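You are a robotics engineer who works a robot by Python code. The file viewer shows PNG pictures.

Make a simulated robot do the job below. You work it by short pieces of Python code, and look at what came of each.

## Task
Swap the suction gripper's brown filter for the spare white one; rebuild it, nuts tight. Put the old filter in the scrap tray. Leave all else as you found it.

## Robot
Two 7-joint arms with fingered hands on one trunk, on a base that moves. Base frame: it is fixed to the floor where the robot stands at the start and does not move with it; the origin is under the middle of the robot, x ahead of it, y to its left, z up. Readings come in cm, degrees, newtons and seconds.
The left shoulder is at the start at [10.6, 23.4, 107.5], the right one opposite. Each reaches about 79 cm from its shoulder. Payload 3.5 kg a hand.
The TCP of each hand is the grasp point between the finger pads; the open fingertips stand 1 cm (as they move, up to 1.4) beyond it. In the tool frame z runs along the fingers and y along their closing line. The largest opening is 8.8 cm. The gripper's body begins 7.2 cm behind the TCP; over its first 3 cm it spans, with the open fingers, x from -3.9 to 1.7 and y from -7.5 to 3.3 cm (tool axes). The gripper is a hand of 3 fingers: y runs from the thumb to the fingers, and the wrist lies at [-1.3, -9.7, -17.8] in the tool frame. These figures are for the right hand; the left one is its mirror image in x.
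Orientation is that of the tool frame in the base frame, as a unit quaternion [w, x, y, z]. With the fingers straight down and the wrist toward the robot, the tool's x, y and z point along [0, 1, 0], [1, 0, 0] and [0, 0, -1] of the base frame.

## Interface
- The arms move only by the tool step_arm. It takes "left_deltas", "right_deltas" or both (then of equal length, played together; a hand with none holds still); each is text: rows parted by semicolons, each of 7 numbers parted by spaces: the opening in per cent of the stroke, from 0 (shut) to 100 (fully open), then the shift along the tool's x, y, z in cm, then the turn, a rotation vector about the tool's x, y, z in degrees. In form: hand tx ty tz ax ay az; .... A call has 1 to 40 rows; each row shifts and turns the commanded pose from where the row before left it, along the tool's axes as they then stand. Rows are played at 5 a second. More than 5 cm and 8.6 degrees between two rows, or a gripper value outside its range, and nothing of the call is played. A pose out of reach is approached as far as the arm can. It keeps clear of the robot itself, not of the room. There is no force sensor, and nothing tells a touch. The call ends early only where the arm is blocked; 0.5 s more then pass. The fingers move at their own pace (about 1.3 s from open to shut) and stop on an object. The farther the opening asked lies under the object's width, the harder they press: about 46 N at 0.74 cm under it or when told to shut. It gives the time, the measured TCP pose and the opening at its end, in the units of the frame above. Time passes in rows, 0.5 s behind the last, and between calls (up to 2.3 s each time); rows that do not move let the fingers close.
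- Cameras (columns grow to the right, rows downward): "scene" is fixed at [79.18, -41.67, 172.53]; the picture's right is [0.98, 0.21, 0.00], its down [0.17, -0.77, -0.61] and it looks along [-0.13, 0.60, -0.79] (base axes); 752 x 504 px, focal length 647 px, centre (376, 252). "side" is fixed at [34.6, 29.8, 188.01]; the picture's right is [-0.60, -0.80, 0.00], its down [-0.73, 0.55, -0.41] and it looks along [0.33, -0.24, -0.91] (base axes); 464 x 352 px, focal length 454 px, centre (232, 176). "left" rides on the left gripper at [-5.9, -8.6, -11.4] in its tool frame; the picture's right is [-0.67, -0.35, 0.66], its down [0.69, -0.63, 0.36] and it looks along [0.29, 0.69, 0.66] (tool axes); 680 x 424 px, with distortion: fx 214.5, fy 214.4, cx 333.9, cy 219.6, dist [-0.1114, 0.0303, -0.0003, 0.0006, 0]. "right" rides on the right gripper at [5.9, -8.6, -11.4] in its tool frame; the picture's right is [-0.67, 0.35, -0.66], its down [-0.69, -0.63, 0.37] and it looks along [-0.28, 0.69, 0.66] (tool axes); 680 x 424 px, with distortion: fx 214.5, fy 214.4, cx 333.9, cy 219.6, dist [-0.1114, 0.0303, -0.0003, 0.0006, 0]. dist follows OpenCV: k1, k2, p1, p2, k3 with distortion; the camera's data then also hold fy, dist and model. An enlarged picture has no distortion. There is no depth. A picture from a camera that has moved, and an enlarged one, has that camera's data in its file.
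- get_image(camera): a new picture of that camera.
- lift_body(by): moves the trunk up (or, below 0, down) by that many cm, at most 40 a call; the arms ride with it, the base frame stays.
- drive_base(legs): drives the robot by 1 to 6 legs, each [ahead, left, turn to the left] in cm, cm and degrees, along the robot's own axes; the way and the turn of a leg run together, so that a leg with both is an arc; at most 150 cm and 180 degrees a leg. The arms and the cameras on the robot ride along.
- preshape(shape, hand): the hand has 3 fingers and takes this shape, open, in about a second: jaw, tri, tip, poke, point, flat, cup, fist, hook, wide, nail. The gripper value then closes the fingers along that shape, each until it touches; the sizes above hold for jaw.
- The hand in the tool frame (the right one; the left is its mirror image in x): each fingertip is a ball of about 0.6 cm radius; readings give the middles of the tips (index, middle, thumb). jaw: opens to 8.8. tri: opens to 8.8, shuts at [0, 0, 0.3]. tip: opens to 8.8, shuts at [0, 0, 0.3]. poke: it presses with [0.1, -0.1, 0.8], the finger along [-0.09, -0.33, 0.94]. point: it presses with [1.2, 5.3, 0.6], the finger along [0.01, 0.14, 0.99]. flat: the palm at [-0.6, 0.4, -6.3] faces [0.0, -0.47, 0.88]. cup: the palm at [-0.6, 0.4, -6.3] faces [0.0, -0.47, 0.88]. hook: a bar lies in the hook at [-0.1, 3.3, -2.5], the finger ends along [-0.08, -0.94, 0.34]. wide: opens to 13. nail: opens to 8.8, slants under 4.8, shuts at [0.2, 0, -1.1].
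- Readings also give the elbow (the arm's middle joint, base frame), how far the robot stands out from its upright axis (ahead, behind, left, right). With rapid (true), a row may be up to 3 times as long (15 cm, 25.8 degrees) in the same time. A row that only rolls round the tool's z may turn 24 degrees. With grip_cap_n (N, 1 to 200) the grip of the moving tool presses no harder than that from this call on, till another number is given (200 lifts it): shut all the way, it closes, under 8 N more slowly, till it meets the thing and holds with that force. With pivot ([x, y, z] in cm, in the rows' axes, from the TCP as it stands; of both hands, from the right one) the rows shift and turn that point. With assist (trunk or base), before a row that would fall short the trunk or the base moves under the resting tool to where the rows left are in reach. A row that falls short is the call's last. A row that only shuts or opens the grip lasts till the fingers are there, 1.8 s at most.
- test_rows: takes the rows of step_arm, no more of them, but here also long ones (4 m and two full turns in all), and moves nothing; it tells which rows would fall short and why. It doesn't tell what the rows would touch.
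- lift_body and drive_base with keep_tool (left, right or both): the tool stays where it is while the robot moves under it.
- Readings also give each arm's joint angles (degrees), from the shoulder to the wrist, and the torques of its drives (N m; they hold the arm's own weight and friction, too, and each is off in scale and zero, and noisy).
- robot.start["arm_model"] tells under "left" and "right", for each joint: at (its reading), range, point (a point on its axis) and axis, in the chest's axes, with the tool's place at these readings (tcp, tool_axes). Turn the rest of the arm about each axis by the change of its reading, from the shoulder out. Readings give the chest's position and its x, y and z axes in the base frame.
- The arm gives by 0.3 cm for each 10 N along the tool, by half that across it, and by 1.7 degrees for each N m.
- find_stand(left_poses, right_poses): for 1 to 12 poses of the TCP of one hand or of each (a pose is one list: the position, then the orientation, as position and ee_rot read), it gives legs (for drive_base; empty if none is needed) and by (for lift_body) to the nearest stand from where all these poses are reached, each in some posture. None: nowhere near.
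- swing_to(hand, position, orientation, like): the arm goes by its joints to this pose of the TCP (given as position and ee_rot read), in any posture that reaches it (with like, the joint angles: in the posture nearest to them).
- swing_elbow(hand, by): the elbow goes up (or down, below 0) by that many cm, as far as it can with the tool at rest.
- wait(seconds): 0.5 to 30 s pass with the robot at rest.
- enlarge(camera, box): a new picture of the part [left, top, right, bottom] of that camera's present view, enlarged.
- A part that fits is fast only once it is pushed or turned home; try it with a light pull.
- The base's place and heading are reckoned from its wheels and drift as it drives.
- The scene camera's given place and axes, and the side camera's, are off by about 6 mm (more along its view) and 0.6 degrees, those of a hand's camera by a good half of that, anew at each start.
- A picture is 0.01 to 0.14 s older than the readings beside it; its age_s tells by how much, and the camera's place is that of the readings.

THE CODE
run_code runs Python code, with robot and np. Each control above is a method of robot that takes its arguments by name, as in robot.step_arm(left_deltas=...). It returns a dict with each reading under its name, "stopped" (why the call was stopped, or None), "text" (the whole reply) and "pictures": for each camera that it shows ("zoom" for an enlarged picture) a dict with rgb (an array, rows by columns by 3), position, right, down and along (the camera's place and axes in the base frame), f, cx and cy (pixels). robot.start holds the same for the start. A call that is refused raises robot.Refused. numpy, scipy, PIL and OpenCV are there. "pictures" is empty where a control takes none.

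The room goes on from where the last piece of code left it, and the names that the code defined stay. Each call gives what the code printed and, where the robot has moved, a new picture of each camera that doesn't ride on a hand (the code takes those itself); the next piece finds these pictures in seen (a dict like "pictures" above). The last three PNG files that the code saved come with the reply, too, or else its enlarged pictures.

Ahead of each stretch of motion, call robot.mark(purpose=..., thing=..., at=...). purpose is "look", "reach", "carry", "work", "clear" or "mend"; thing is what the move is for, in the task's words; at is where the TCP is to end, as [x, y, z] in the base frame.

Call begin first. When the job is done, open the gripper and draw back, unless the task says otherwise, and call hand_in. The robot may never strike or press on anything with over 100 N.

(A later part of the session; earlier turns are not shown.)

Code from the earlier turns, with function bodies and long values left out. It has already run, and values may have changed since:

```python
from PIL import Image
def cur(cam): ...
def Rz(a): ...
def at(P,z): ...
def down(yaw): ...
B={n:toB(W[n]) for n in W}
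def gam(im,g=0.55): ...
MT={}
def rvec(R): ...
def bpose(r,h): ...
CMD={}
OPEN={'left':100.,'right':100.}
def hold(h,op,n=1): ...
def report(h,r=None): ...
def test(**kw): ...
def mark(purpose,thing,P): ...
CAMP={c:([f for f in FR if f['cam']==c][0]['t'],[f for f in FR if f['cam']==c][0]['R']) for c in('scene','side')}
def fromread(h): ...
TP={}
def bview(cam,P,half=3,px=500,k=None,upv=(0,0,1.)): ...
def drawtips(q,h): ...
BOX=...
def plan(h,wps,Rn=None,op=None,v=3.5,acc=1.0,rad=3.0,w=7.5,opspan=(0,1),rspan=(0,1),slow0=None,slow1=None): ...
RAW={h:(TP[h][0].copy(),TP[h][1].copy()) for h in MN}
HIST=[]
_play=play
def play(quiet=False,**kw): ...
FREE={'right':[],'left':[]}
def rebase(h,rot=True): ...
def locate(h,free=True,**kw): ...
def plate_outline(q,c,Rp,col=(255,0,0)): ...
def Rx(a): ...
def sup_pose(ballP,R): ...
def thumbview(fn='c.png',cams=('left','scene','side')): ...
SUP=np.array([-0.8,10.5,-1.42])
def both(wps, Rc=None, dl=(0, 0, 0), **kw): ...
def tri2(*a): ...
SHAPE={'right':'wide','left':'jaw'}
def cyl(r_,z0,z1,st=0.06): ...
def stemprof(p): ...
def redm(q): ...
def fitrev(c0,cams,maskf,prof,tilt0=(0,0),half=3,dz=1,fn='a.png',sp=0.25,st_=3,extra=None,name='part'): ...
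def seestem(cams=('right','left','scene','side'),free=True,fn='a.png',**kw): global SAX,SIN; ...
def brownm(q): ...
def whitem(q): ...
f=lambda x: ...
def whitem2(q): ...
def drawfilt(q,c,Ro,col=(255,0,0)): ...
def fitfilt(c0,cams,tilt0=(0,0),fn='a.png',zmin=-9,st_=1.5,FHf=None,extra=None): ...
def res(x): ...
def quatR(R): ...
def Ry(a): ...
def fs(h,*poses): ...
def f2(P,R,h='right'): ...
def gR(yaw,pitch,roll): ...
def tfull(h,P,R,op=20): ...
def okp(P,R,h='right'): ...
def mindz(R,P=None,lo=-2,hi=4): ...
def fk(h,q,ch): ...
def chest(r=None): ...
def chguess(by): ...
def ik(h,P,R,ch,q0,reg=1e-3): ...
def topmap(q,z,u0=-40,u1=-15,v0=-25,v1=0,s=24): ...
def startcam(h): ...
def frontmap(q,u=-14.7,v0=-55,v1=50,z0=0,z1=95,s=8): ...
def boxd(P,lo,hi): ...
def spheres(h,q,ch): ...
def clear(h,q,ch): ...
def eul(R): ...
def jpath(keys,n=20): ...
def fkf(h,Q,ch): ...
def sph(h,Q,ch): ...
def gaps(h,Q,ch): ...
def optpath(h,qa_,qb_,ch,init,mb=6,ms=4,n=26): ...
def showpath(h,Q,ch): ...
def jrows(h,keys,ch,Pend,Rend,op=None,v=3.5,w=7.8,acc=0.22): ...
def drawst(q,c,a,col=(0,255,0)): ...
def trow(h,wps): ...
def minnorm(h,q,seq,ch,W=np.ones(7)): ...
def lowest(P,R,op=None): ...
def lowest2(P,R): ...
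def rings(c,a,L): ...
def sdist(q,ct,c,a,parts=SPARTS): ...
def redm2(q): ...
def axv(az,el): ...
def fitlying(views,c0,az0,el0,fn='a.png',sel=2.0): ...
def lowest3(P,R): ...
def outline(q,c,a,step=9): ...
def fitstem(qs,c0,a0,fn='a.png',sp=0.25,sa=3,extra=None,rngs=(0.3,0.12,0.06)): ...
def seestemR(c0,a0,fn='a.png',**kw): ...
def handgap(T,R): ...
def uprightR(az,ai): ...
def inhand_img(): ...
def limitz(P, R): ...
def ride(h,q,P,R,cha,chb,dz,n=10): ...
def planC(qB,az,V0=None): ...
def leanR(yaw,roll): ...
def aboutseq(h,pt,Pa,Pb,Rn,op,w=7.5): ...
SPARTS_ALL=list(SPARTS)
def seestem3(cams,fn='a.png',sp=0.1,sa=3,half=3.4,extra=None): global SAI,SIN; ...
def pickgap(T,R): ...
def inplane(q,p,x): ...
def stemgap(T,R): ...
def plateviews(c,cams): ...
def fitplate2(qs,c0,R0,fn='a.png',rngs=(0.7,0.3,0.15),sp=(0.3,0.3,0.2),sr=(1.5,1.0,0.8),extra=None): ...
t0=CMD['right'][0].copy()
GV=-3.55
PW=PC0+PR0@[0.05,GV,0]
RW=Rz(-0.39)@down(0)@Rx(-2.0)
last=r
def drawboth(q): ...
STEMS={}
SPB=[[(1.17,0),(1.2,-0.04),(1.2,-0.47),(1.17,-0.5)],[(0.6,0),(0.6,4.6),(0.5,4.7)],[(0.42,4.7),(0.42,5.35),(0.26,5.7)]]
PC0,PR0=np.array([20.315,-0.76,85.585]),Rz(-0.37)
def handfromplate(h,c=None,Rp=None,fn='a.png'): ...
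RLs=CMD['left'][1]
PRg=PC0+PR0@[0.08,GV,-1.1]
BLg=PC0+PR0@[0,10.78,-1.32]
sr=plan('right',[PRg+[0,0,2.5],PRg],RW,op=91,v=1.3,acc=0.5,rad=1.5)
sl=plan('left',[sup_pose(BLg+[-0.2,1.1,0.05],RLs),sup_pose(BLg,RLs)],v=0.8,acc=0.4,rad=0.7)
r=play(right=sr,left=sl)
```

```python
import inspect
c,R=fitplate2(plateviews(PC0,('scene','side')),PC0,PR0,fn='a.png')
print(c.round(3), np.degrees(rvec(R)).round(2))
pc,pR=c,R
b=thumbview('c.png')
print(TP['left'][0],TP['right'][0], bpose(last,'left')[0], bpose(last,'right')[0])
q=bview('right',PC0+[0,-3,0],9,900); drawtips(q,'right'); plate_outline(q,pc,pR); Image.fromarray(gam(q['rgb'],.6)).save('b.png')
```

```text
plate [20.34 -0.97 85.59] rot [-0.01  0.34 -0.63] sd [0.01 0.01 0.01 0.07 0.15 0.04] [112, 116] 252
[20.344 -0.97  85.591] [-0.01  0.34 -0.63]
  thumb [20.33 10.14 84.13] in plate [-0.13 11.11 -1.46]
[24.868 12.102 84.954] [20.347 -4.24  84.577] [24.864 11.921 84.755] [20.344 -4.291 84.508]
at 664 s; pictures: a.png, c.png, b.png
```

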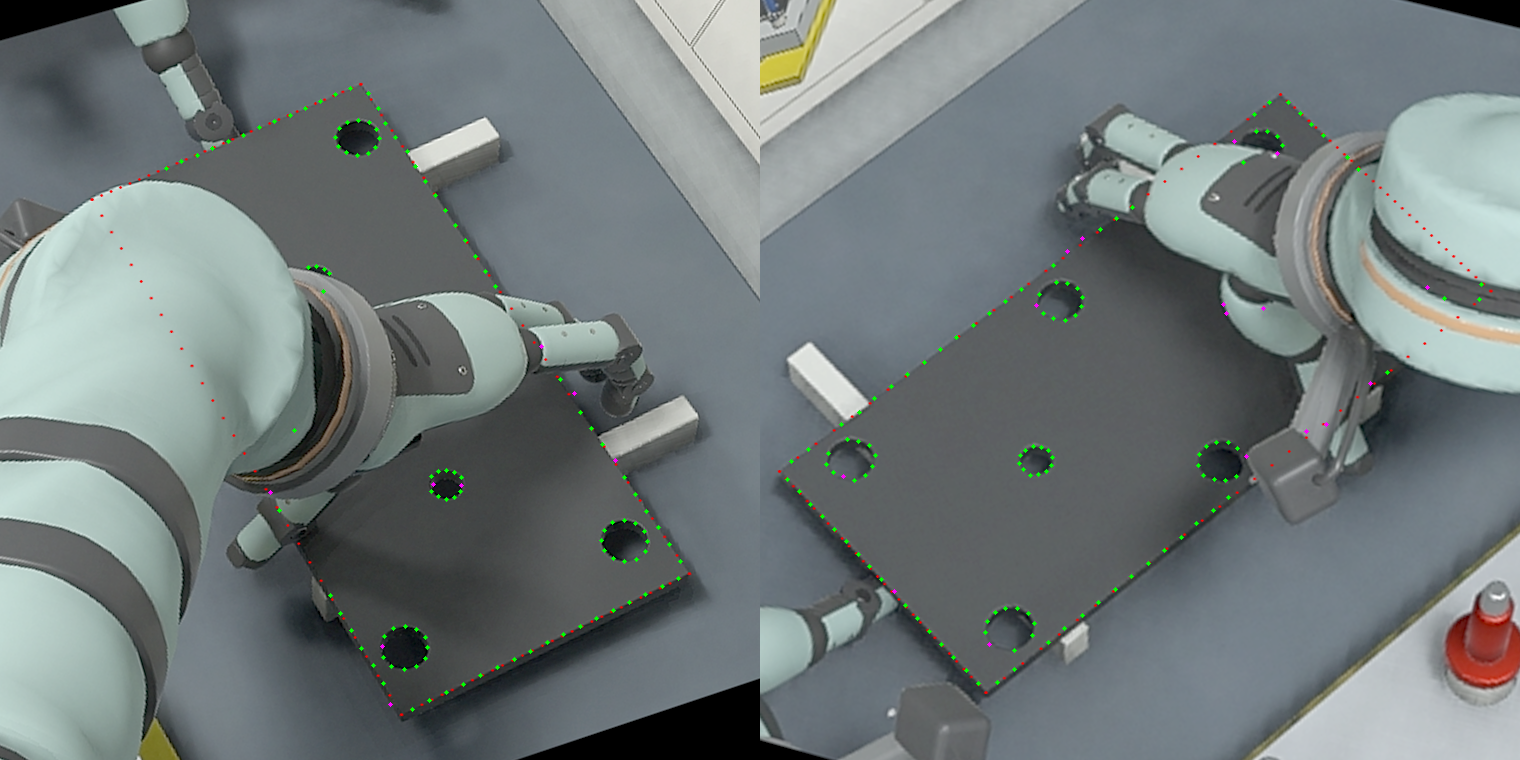

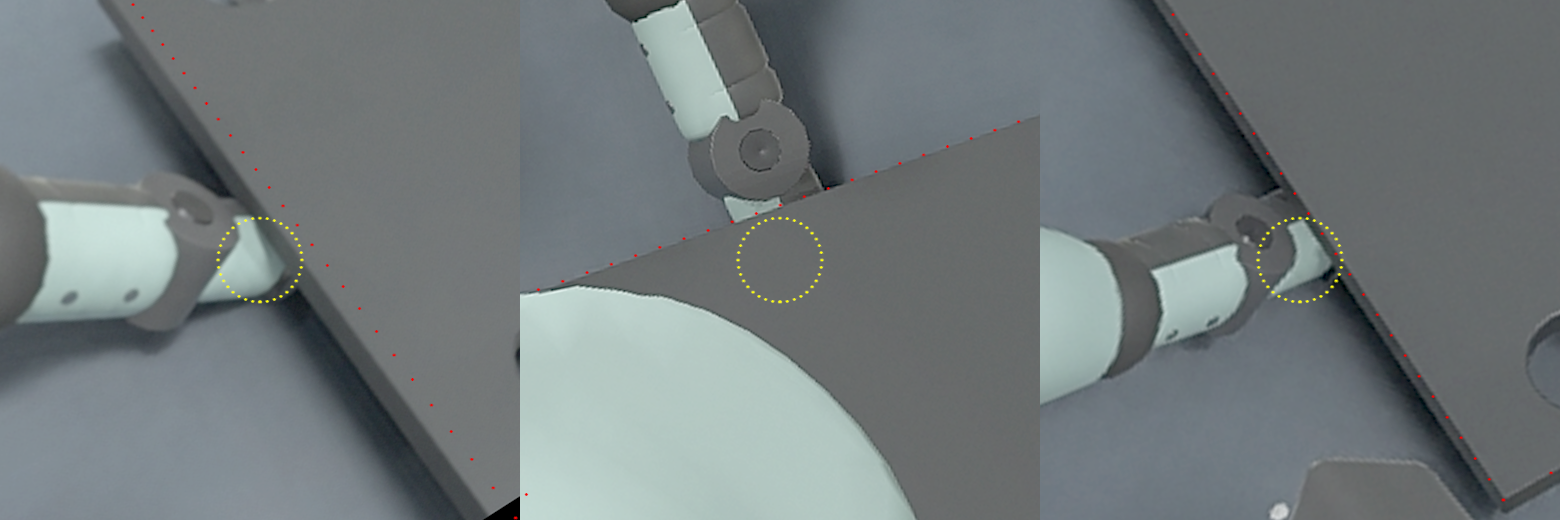

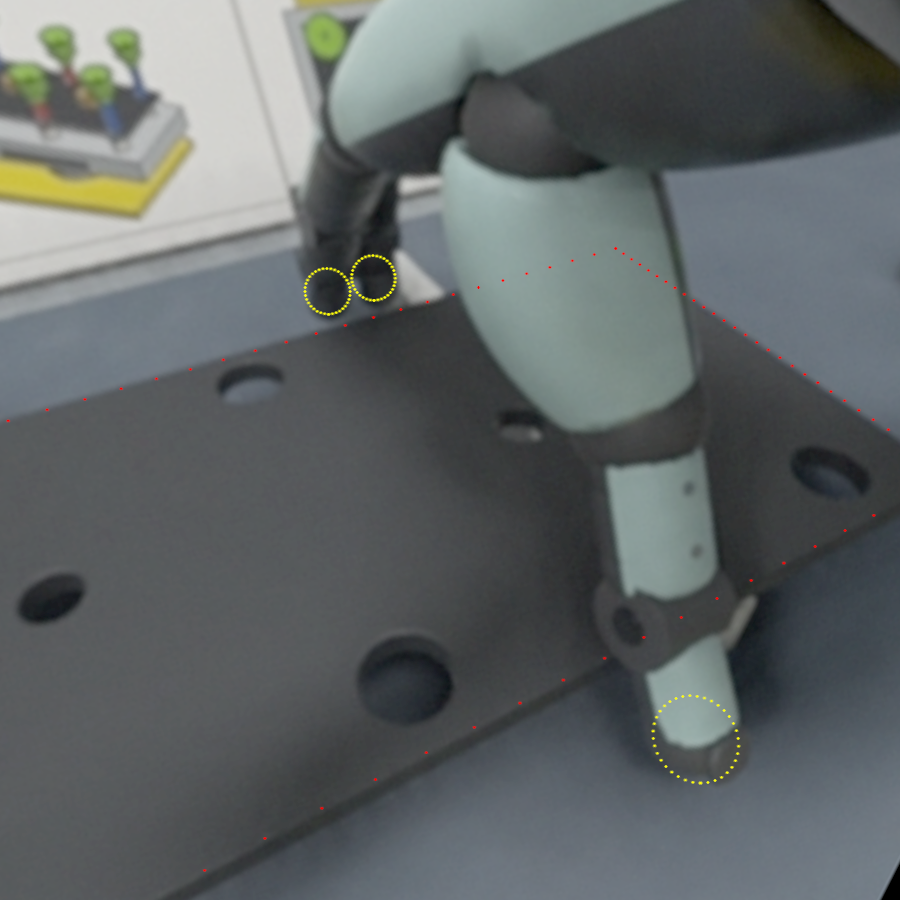

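```python
PC0,PR0=pc.copy(),pR.copy()
handfromplate('left',fn='a.png'); b=thumbview('c.png')
handfromplate('right',fn='b.png')
t,R=TP['right']
for T_ in last['right_fingertips']: print(((t+R@np.array(T_)-pc)@pR).round(2))
print(last['left_fingertips'], last['right_fingertips'])
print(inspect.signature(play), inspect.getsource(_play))
```

```text
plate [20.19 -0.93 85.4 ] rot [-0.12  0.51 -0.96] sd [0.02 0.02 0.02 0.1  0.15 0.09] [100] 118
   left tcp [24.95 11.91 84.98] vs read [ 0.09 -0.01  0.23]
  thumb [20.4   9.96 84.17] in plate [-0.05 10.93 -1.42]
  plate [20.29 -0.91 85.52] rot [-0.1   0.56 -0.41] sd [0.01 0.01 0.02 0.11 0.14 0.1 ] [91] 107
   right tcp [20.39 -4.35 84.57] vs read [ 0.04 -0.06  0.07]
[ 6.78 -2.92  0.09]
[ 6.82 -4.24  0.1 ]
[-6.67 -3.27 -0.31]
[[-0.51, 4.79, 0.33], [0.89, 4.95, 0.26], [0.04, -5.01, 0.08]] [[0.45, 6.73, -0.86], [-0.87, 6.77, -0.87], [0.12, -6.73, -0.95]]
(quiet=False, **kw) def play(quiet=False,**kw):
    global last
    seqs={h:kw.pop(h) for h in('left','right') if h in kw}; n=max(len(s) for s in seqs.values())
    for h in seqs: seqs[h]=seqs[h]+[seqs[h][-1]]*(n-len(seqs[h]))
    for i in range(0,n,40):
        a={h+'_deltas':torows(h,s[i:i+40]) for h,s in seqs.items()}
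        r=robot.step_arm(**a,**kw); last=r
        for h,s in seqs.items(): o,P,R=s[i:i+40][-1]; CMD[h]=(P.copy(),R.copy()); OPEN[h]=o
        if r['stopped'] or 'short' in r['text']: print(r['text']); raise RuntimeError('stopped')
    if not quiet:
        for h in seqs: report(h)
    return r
at 664 s; pictures: a.png, c.png, b.png
```

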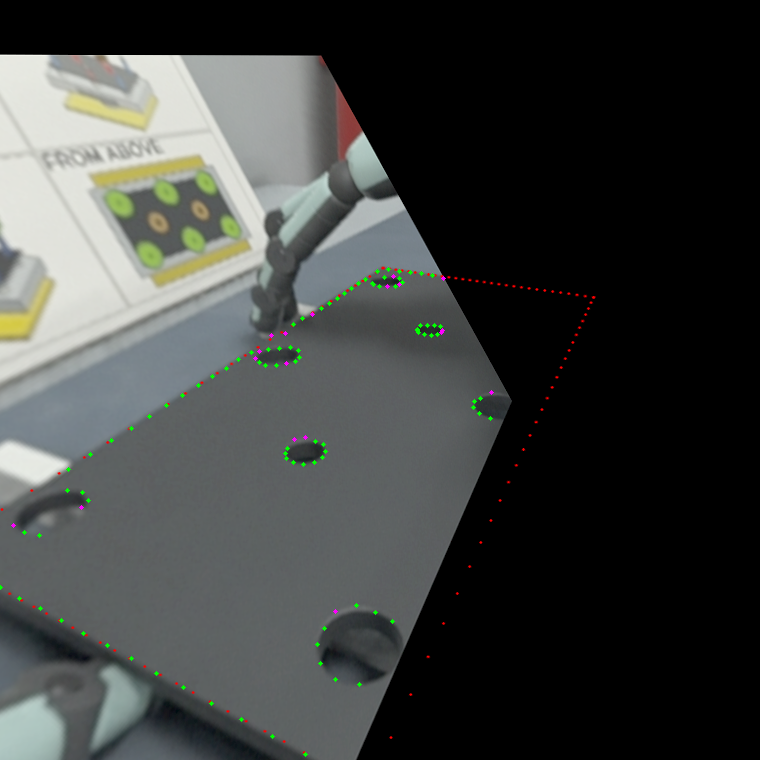

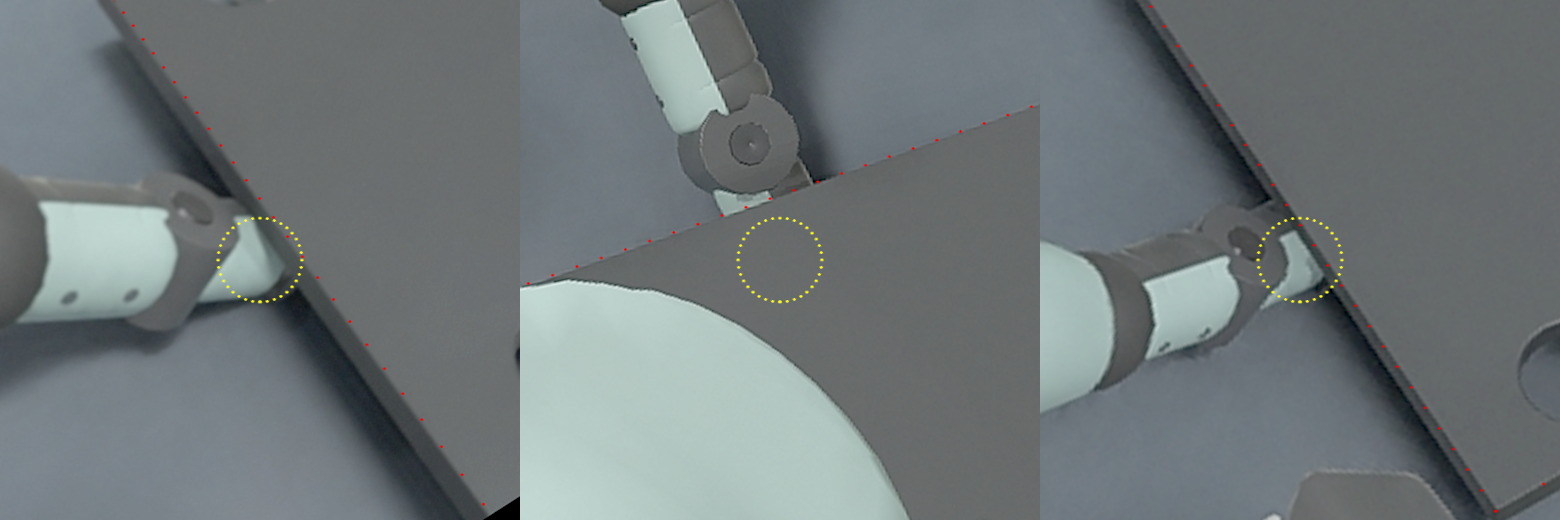

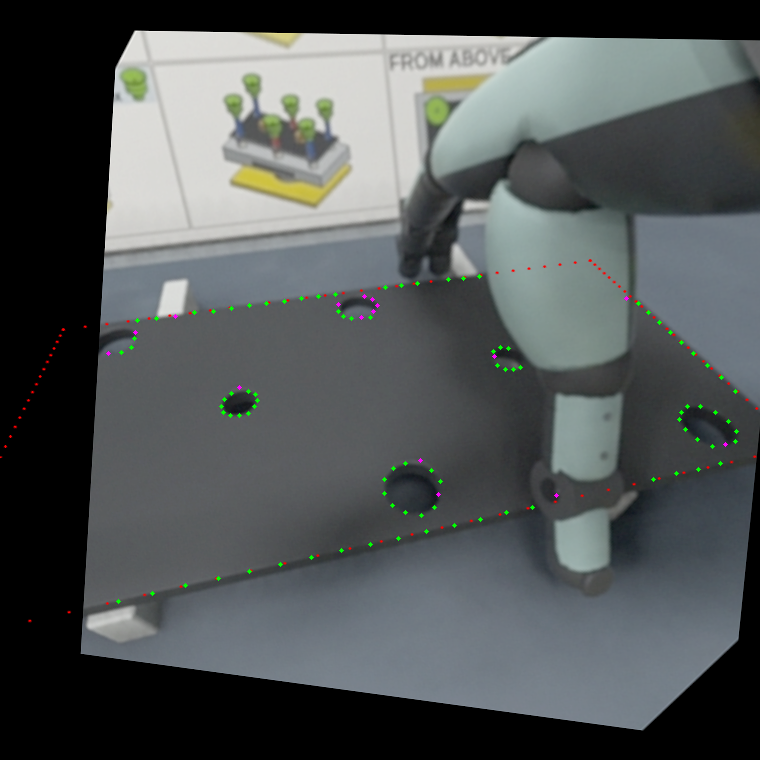

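```python
CMD['right']=(TP['right'][0].copy(),CMD['right'][1]); CMD['left']=(TP['left'][0].copy(),CMD['left'][1])
# reach test of the whole way first
s=both([(0,0,4),(-2,0,15.6),(-pc[0],-pc[1],15.6),(-pc[0],-pc[1],93.39-pc[2])],Rz(0.63),dl=(0,-0.25,-0.25),v=3.5,acc=1.0,rad=[2,5,1])
print(len(s['left']), test(**s))
mark('reach','black plate',TP['right'][0])
play(right=hold('right',68,1),grip_cap_n=20)
t,R=TP['right']; print([((t+R@np.array(T_)-pc)@pR).round(2).tolist() for T_ in last['right_fingertips']], last['time_s'])
TG=last['time_s']
mark('carry','black plate',np.array([0,-3.35,92.4]))
s=both([(0,0,1.5)],dl=(0,-0.25,-0.25),v=0.5,acc=0.3); play(**s)
pc,pR=fitplate2(plateviews(pc+[0,0,1.5],('scene','side')),pc+[0,0,1.4],pR,fn='a.png')
for h in('left','right'):
    t,R=bpose(last,h); print(h,CMD[h][0].round(2),t.round(2),[((CMD[h][0]+CMD[h][1]@np.array(T_)-pc)@pR).round(2).tolist() for T_ in last[h+'_fingertips']])
```

```text
15 ok
right t=665.0 pos [20.56 -4.29 84.76] err [0.17 0.06 0.18] ypr [-0.4   0.41 -1.95] w 10.5 tips [[0.41, 5.79, -0.15], [-0.91, 5.89, -0.28], [0.03, -6.21, -0.61]] 
[[5.87, -2.96, -0.66], [5.96, -4.28, -0.52], [-6.14, -3.36, -0.63]] 665.0
left t=666.3 pos [24.86 11.57 86.08] err [-0.09 -0.09 -0.15] ypr [ 22.51 -57.25  -7.85] w 8.11 tips [[-0.51, 4.79, 0.33], [0.89, 4.95, 0.26], [0.14, -4.93, 0.09]] 
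right t=666.3 pos [20.42 -4.33 86.2 ] err [0.04 0.02 0.12] ypr [-0.24  0.37 -1.7 ] w 9.66 tips [[0.5, 5.03, 0.24], [-0.9, 5.19, 0.13], [0.01, -5.62, -0.34]] 
  plate [20.75 -1.13 86.17] rot [ 3.01  2.96 -1.15] sd [0.01 0.01 0.02 0.1  0.17 0.06] [79, 97] 226
left [24.95 11.66 86.23] [24.86 11.57 86.08] [[8.42, 14.31, 0.74], [8.45, 15.13, -0.41], [-0.43, 10.85, -1.45]]
right [20.39 -4.35 86.07] [20.42 -4.33 86.2 ] [[4.73, -2.66, 0.22], [4.9, -4.05, 0.42], [-5.92, -3.29, -0.09]]
at 668 s; pictures: scene, side, a.png
```

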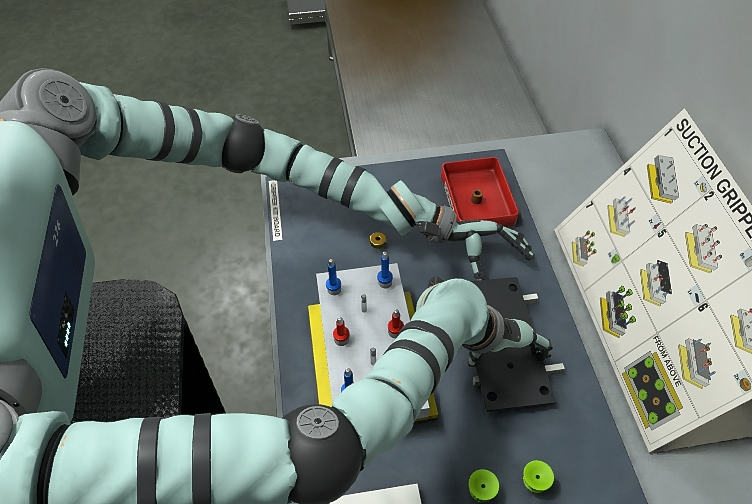

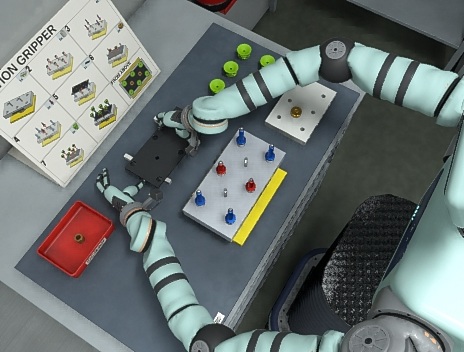

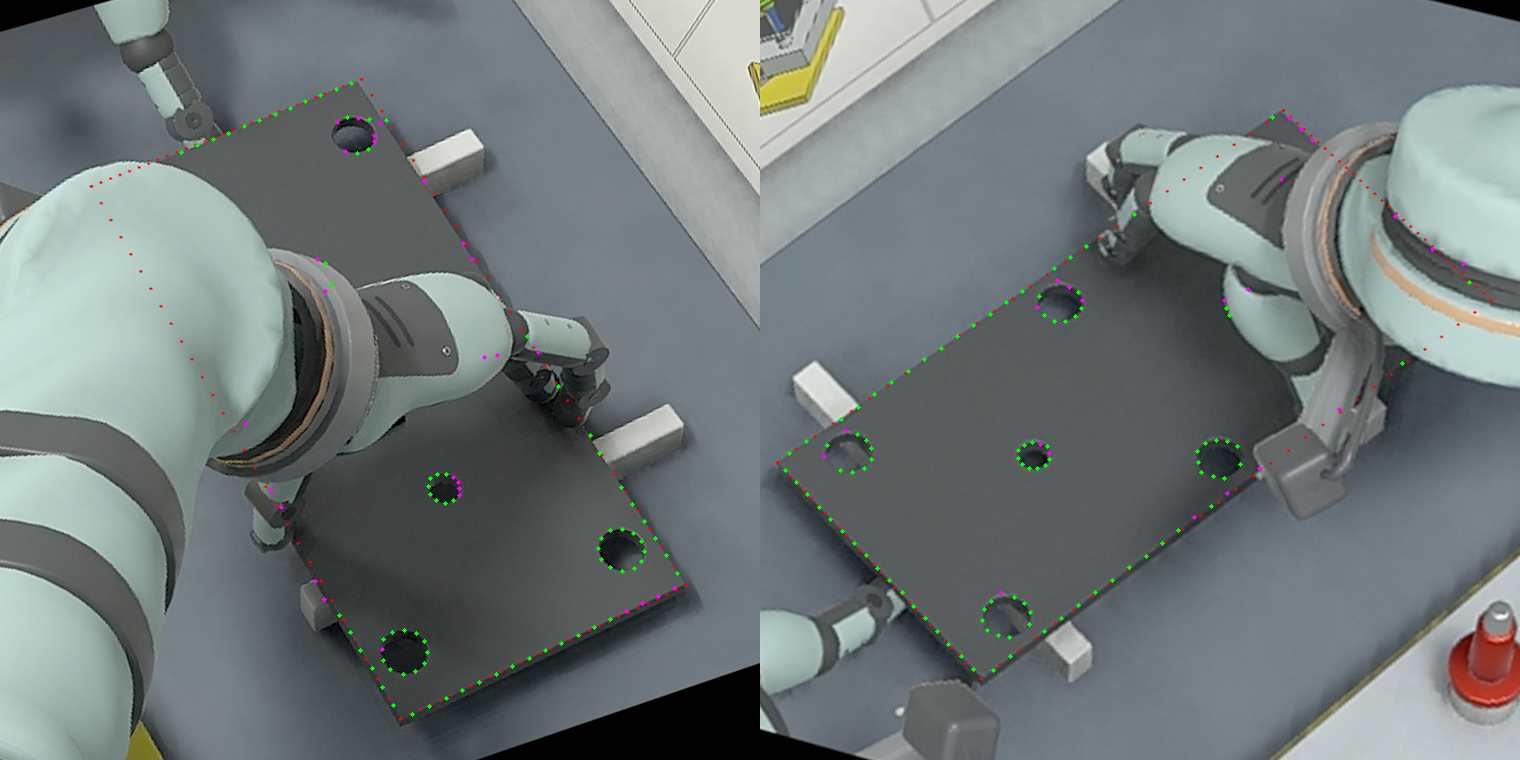

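```python
import linecache
hits=[]
for i in range(1,200):
    L=linecache.getlines('code%d'%i)
    s=''.join(L)
    if 'wide' in s or 'both(' in s or 'RW' in s: hits.append((i,len(s)))
print(hits)
print(last['time_s'], last['right_fingertips'])
for e in HIST:
    if e[0]=='right' and abs(e[3][0][0])<1.5 and -6<e[3][0][1]<1 and e[3][0][2]<103 and e[1]>150 and e[1]<520: print(round(e[1],1), e[3][0].round(2), e[4][0].round(2), np.degrees(rvec(down(0).T@e[3][1])).round(1))
```

```text
[(78, 752), (94, 1182), (98, 226), (106, 878), (188, 898), (189, 1197), (191, 585), (192, 256), (193, 286), (196, 919), (197, 463)]
666.3 [[0.5, 5.03, 0.24], [-0.9, 5.19, 0.13], [0.01, -5.62, -0.34]]
150.2 [ 0.03 -4.77 95.25] [ 0.03 -4.86 95.21] [ -0.2  -0.2 169.7]
159.3 [-0.03 -4.6  95.31] [-0.06 -4.62 95.23] [ -0.5  -0.4 169.5]
167.8 [ 0.01 -4.59 95.52] [-0.01 -4.72 95.42] [ -0.3   0.3 169.1]
261.4 [-0.01 -2.52 96.06] [-0.03 -2.47 96.13] [ 0.   0.2 -0.6]
262.6 [-0.07 -2.47 92.89] [-0.14 -2.56 92.88] [-0.7 -0.1 -0. ]
263.9 [-0.07 -2.45 93.03] [ 0.06 -2.41 93.01] [-1.  -0.1 -0.1]
265.2 [-0.02 -2.55 93.94] [-0.05 -2.57 93.88] [-0.7 -0.1 -0.1]
266.7 [-0.86 -2.45 94.77] [-0.98 -2.38 94.69] [-0.8  3.5 -1. ]
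268.8 [ 0.   -2.5  94.53] [-0.11 -2.62 94.44] [-0.6  3.4 -0.8]
269.9 [ 0.11 -2.05 92.22] [ 0.09 -1.96 92.23] [0.2 5.7 0.2]
271.0 [ 0.13 -2.09 92.35] [ 0.16 -2.13 92.43] [0.1 6.  0.1]
272.4 [ 0.02 -2.1  93.4 ] [ 0.03 -2.09 93.33] [0.6 6.  0.2]
273.9 [ 0.03 -2.   93.84] [-0.   -2.03 93.82] [ 0.6  9.9 -0.3]
278.2 [ 0.02 -1.98 93.85] [ 0.01 -2.02 93.83] [ 0.6  9.9 -0.3]
282.0 [ 0.11 -2.02 93.86] [-0.   -2.04 93.83] [ 0.6 10.1 -0.3]
287.9 [ 0.09 -1.99 93.97] [ 0.04 -1.92 94.02] [ 0.7  6.5 -0.6]
336.6 [ 0.14 -2.03 96.57] [ 0.15 -2.06 96.56] [ 0.7  6.6 -0.1]
at 668 s; pictures: none, as the robot has not moved
```

```python
for h in('left','right'): TP[h]=bpose(last,h); CAMP[h]=fromread(h)
pc,pR=fitplate2(plateviews(pc,('scene','side')),pc,pR,fn='p1.png',rngs=(0.5,0.25,0.15),sr=(2,2,1))
t,R=TP['right']; ims=[]
for Pt in (t+R@[0,5.3,-1.2], t+R@[0,-5.2,-1.5]):
    row=[]
    for cam in('left','right','scene','side'):
        try:
            q=bview(cam,Pt,3.0,480); drawtips(q,'right'); q['rgb']=gam(q['rgb'],.55); plate_outline(q,pc,pR); row.append(q['rgb'])
        except Exception as e: print(cam,e); row.append(np.zeros((480,480,3),np.uint8))
    ims.append(np.hstack(row))
Image.fromarray(np.vstack(ims)).save('a.png')
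Image.fromarray(gam(np.asarray(Image.fromarray(cur('left')['rgb']).resize((1360,848))),.7)).save('b.png')
```

```text
plate [21.09 -1.17 86.01] rot [ 3.82  0.43 -0.48] sd [0.01 0.01 0.01 0.09 0.15 0.04] [106, 110] 244
at 678 s; pictures: p1.png, a.png, b.png
```

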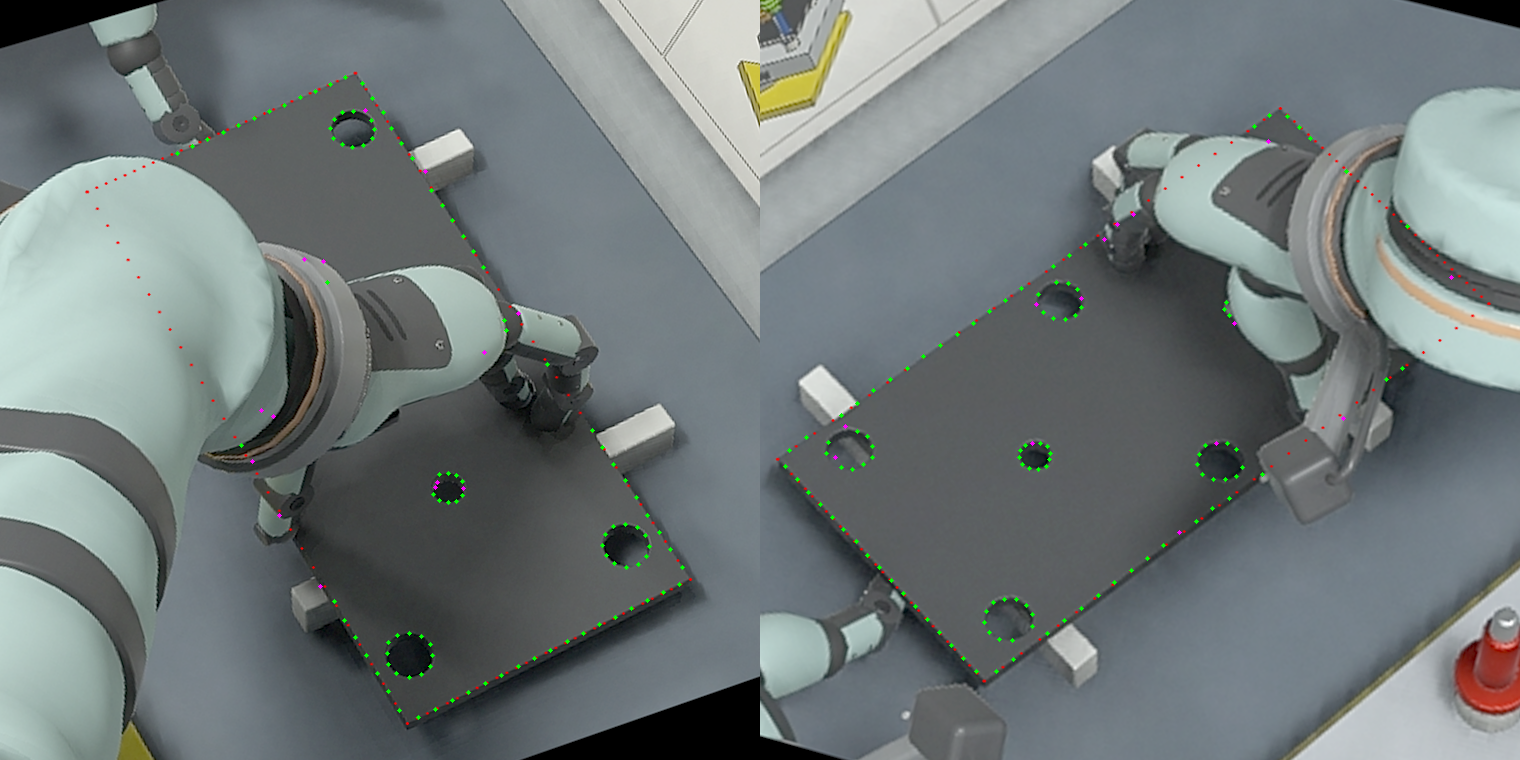

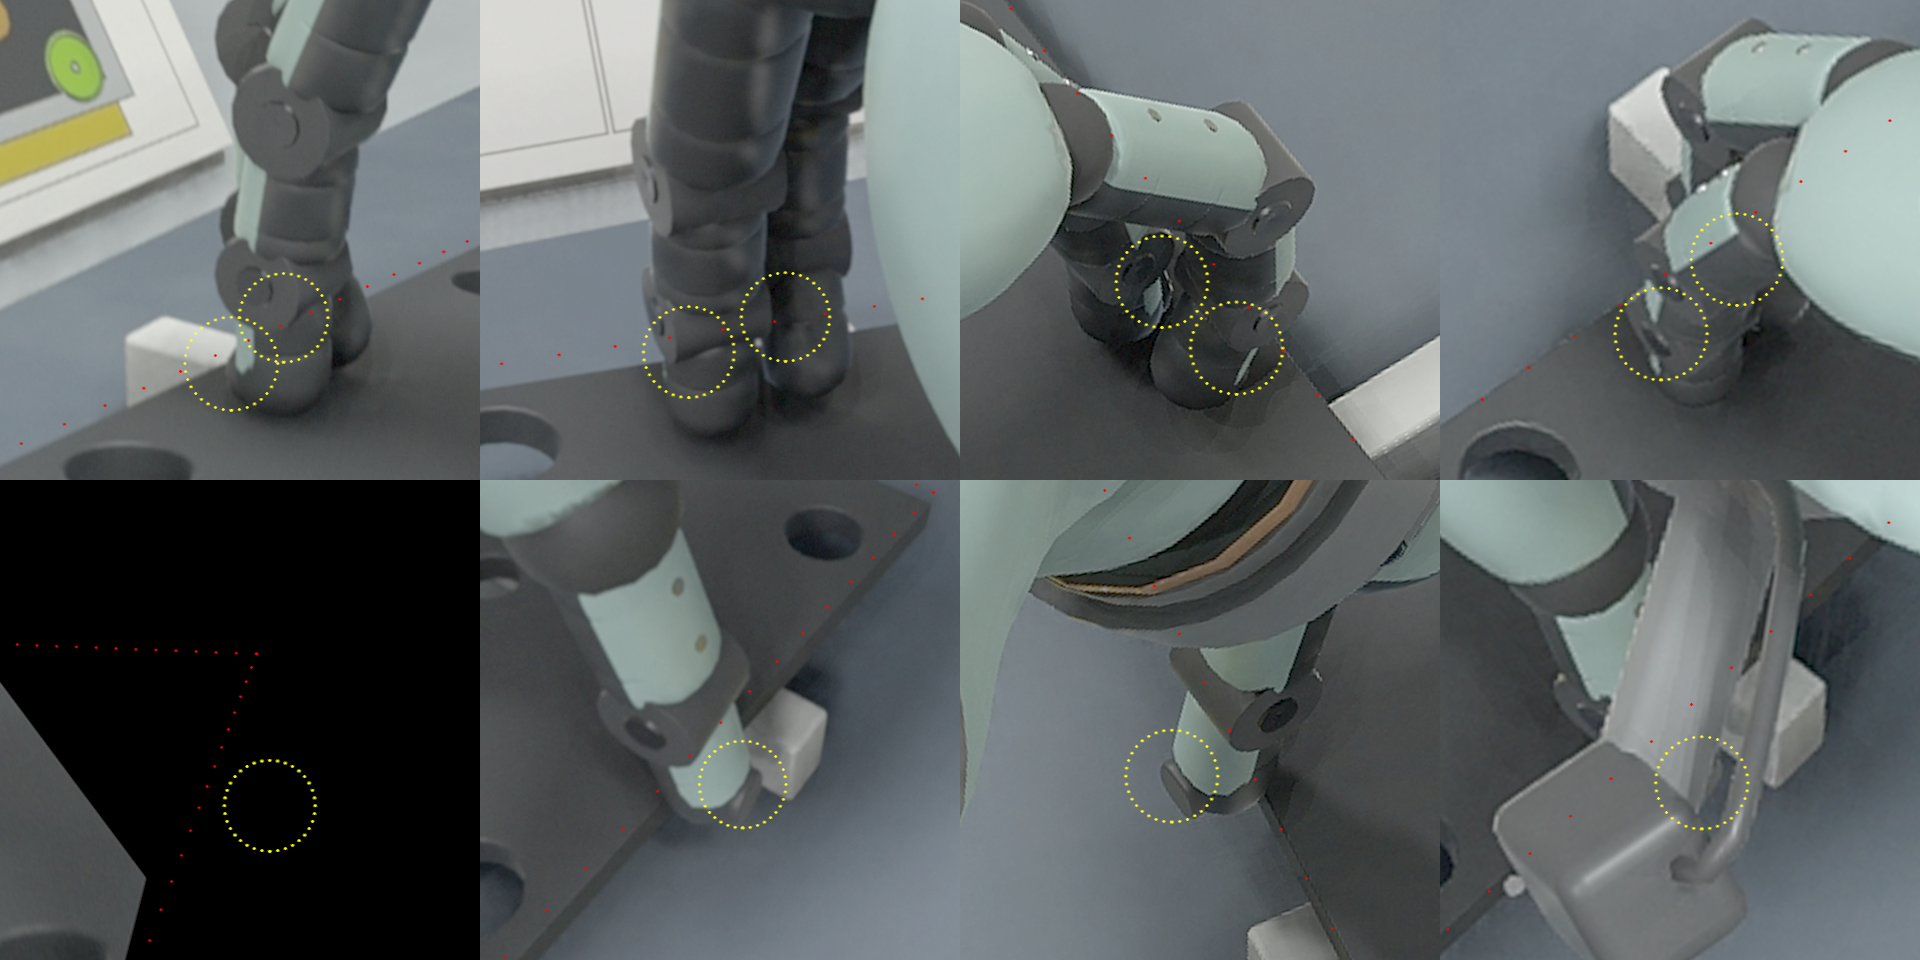

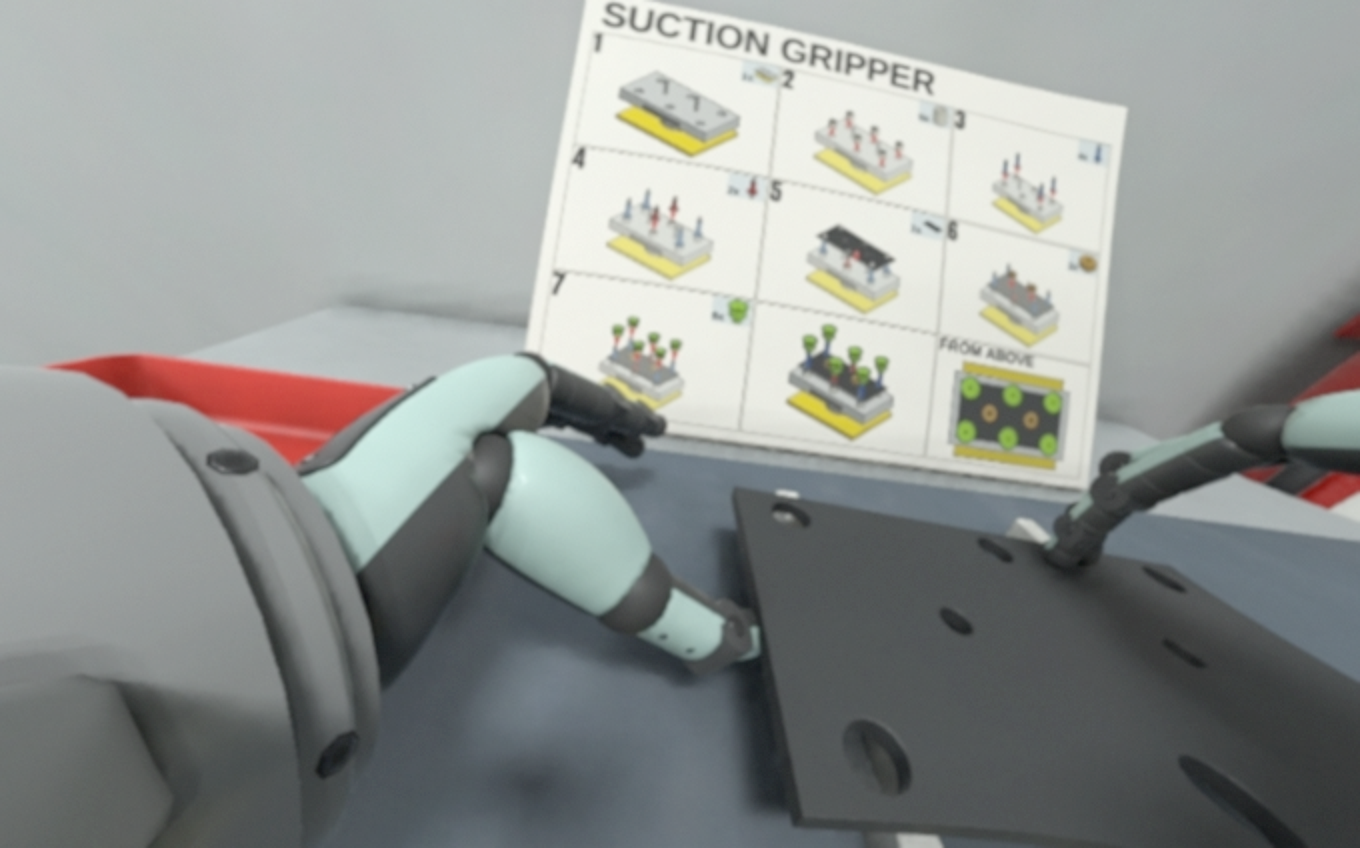

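```python
GV=-3.55; GU=-0.35; GD=2.0
RWn=lambda pR: Rz(np.degrees(rvec(pR))[2])@Rx(np.degrees(rvec(pR))[0])@down(0)@Rx(-1.0)
Pg=pc+pR@[GU,GV,-GD]; t0,R0=CMD['right']; print(Pg,t0,np.degrees(rvec(RWn(pR)@R0.T)))
mark('mend','black plate',Pg)
P1=np.array([Pg[0],Pg[1],t0[2]+0.3])
sr=[(84,t0+[0,0,0.3],R0),(100,t0+[0,0,0.4],R0)]; keep=CMD['right']; CMD['right']=(t0+[0,0,0.4],R0); OPEN['right']=100
sr+=plan('right',[P1],RWn(pR),op=100,v=0.5,acc=0.4,w=3); CMD['right']=keep; OPEN['right']=68
r=play(right=sr)
pc,pR=fitplate2(plateviews(pc,('scene','side')),pc,pR,fn='a.png',rngs=(0.5,0.25,0.15),sr=(2,2,1))
handfromplate('right',pc,pR,fn='b.png'); handfromplate('left',pc,pR,fn='p1.png')
for h in('left','right'):
    t,R=TP[h]; print(h,CMD[h][0].round(2),np.degrees(rvec(R@CMD[h][1].T)).round(2),[((t+R@np.array(T_)-pc)@pR).round(2).tolist() for T_ in last[h+'_fingertips']])
thumbview()
```

```text
[20.693 -4.577 83.78 ] [20.387 -4.352 86.074] [ 3.824  0.971 -0.06 ]
right t=680.2 pos [20.63 -4.37 86.38] err [-0.07  0.21  0.  ] ypr [-0.32  3.85 -0.69] w 12.96 tips [[0.57, 6.95, -1.14], [-1.01, 7.13, -1.16], [0.15, -7.01, -1.29]] 
  plate [21.1  -1.31 86.03] rot [ 4.11  0.28 -0.42] sd [0.01 0.01 0.01 0.09 0.14 0.05] [110, 114] 261
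  plate [21.06 -1.23 86.03] rot [ 4.03  0.48 -0.28] sd [0.01 0.01 0.02 0.12 0.15 0.1 ] [90] 110
   right tcp [20.65 -4.44 86.37] vs read [ 0.03 -0.08 -0.01]
  plate [21.01 -1.41 85.86] rot [ 4.09  0.47 -0.73] sd [0.02 0.02 0.02 0.09 0.12 0.08] [109] 138
   left tcp [24.93 11.68 86.27] vs read [0.02 0.12 0.19]
left [24.95 11.66 86.23] [-0.13  0.11  0.03] [[8.26, 14.41, 0.23], [8.25, 15.2, -0.94], [-0.43, 11.11, -1.12]]
right [20.69 -4.58 86.37] [0.11 0.11 0.08] [[6.5, -2.53, 1.84], [6.68, -4.11, 1.87], [-7.46, -2.96, 1.71]]
  thumb [20.75  9.86 85.71] in plate [-0.43 11.11 -1.12]
at 689 s; pictures: scene, side, b.png, p1.png, c.png
```

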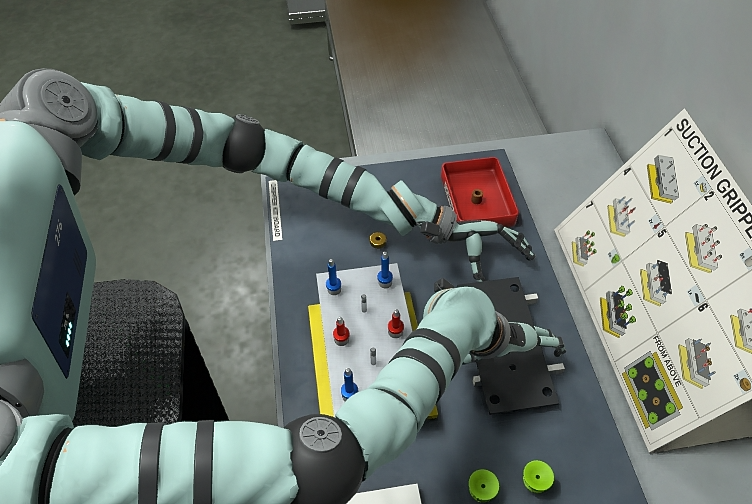

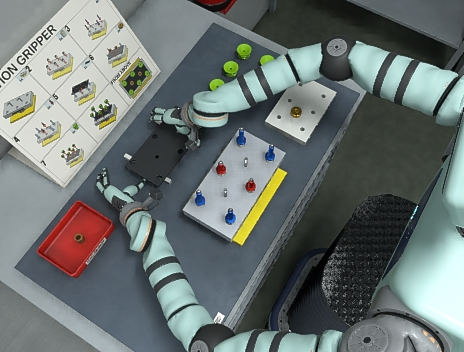

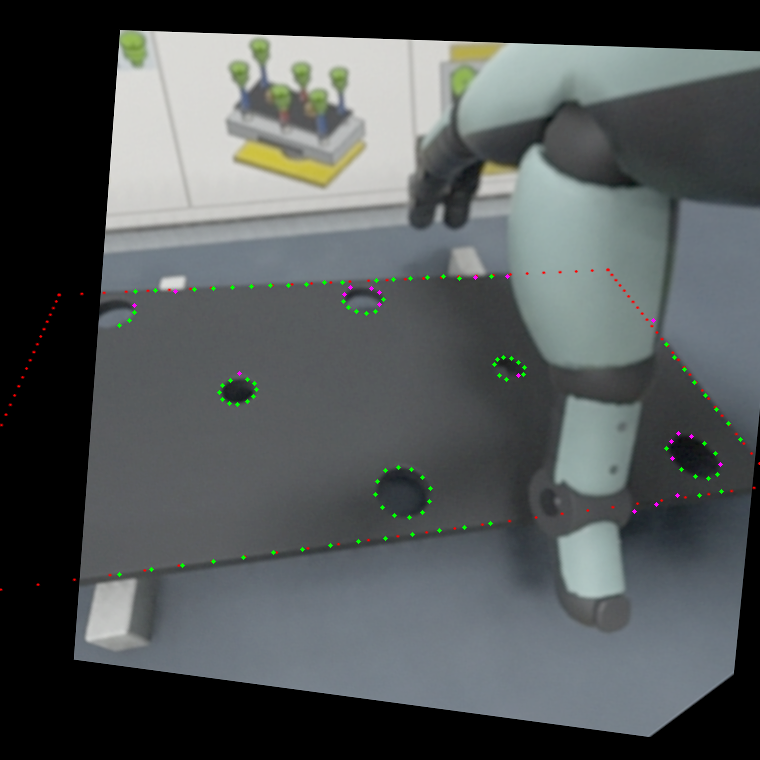

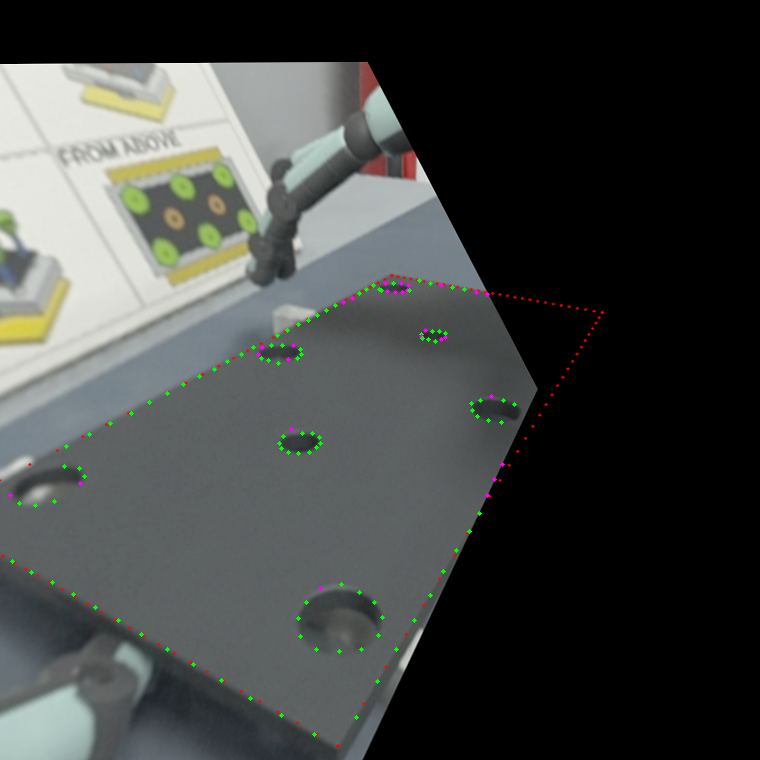

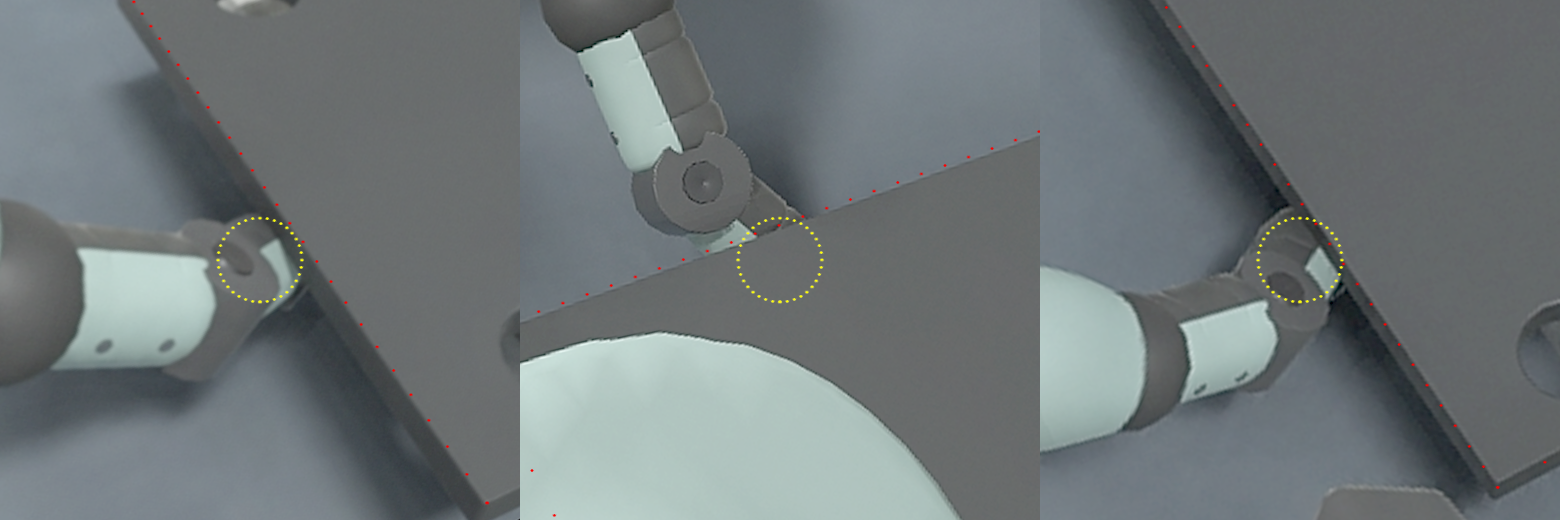

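```python
print(SUP, last['left_fingertips'], {k:np.round(v,2).tolist() for k,v in BOX.items() if 'bar' in k} if isinstance(BOX,dict) else '')
GV=-3.35; GD=1.9
for h in('left','right'): CMD[h]=(TP[h][0].copy(),CMD[h][1])
pf=np.array([21.1,-1.27,85.59]); Rf=Rz(-0.42)
Pg=pf+Rf@[GU,GV,-GD]; RW=RWn(Rf); print(Pg)
sl=plan('left',[CMD['left'][0]+[0,-0.05,-1.0],CMD['left'][0]+[0,-0.13,-1.36]],v=0.4,acc=0.3,rad=0.2)
sr=plan('right',[Pg],RW,op=100,v=0.6,acc=0.3,w=3)
r=play(left=sl,right=sr)
pc,pR=fitplate2(plateviews(pf,('scene','side')),pf,Rf,fn='a.png',rngs=(0.5,0.25,0.15))
handfromplate('right',pc,pR,fn='p1.png'); handfromplate('left',pc,pR,fn='p1.png')
for h in('left','right'):
    t,R=TP[h]; print(h,CMD[h][0].round(2),np.degrees(rvec(R@CMD[h][1].T)).round(2),[((t+R@np.array(T_)-pc)@pR).round(2).tolist() for T_ in last[h+'_fingertips']])
thumbview()
t,R=TP['right']; ims=[]
for cam,Pt in(('left',t+R@[0,6.5,-1.2]),('scene',t+R@[0,6.5,-1.2]),('right',t+R@[0,-6.3,-1.5]),('scene',t+R@[0,-6.3,-1.5])):
    q=bview(cam,Pt,3.0,480); drawtips(q,'right'); q['rgb']=gam(q['rgb'],.55); plate_outline(q,pc,pR); ims.append(q['rgb'])
Image.fromarray(np.hstack(ims)).save('b.png')
```

```text
[-0.232 10.418 -1.692] [[-0.51, 4.79, 0.33], [0.89, 4.95, 0.26], [-0.14, -4.59, -0.02]] {'bar1': [15.2, 28.2, 6.01, 7.01, 84.93], 'bar2': [15.2, 28.2, -7.0, -6.0, 84.93]}
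[20.725 -4.617 83.69 ]
left t=692.5 pos [24.97 11.36 84.77] err [ 0.04 -0.2  -0.14] ypr [ 22.71 -57.4   -7.68] w 8.61 tips [[-0.51, 4.79, 0.33], [0.89, 4.95, 0.26], [-0.04, -4.9, 0.15]] 
right t=692.5 pos [20.78 -4.72 83.61] err [ 0.05 -0.1  -0.08] ypr [-0.14  0.04 -0.82] w 12.97 tips [[0.57, 6.95, -1.14], [-0.83, 7.11, -1.16], [0.01, -7.08, -1.3]] 
  plate [21.13 -1.51 85.59] rot [-0.06  0.19 -0.47] sd [0.01 0.01 0.01 0.07 0.15 0.04] [122, 111] 255
  plate [21.24 -1.57 85.57] rot [ 0.07  0.32 -0.35] sd [0.02 0.01 0.02 0.1  0.14 0.1 ] [84] 106
   right tcp [20.67 -4.66 83.63] vs read [-0.11  0.06  0.02]
  plate [21.09 -1.62 85.5 ] rot [-0.13  0.32 -0.45] sd [0.02 0.02 0.02 0.08 0.13 0.08] [117] 142
   left tcp [25.01 11.47 84.88] vs read [0.04 0.11 0.11]
left [24.93 11.55 84.91] [-0.21  0.21 -0.06] [[8.31, 14.35, 0.3], [8.3, 15.22, -0.8], [-0.61, 10.97, -1.47]]
right [20.73 -4.62 83.69] [-0.09  0.05  0.16] [[6.5, -2.55, -0.68], [6.66, -3.95, -0.66], [-7.53, -3.17, -0.8]]
  thumb [20.6   9.47 84.11] in plate [-0.61 10.97 -1.47]
at 693 s; pictures: scene, side, p1.png, c.png, b.png
```

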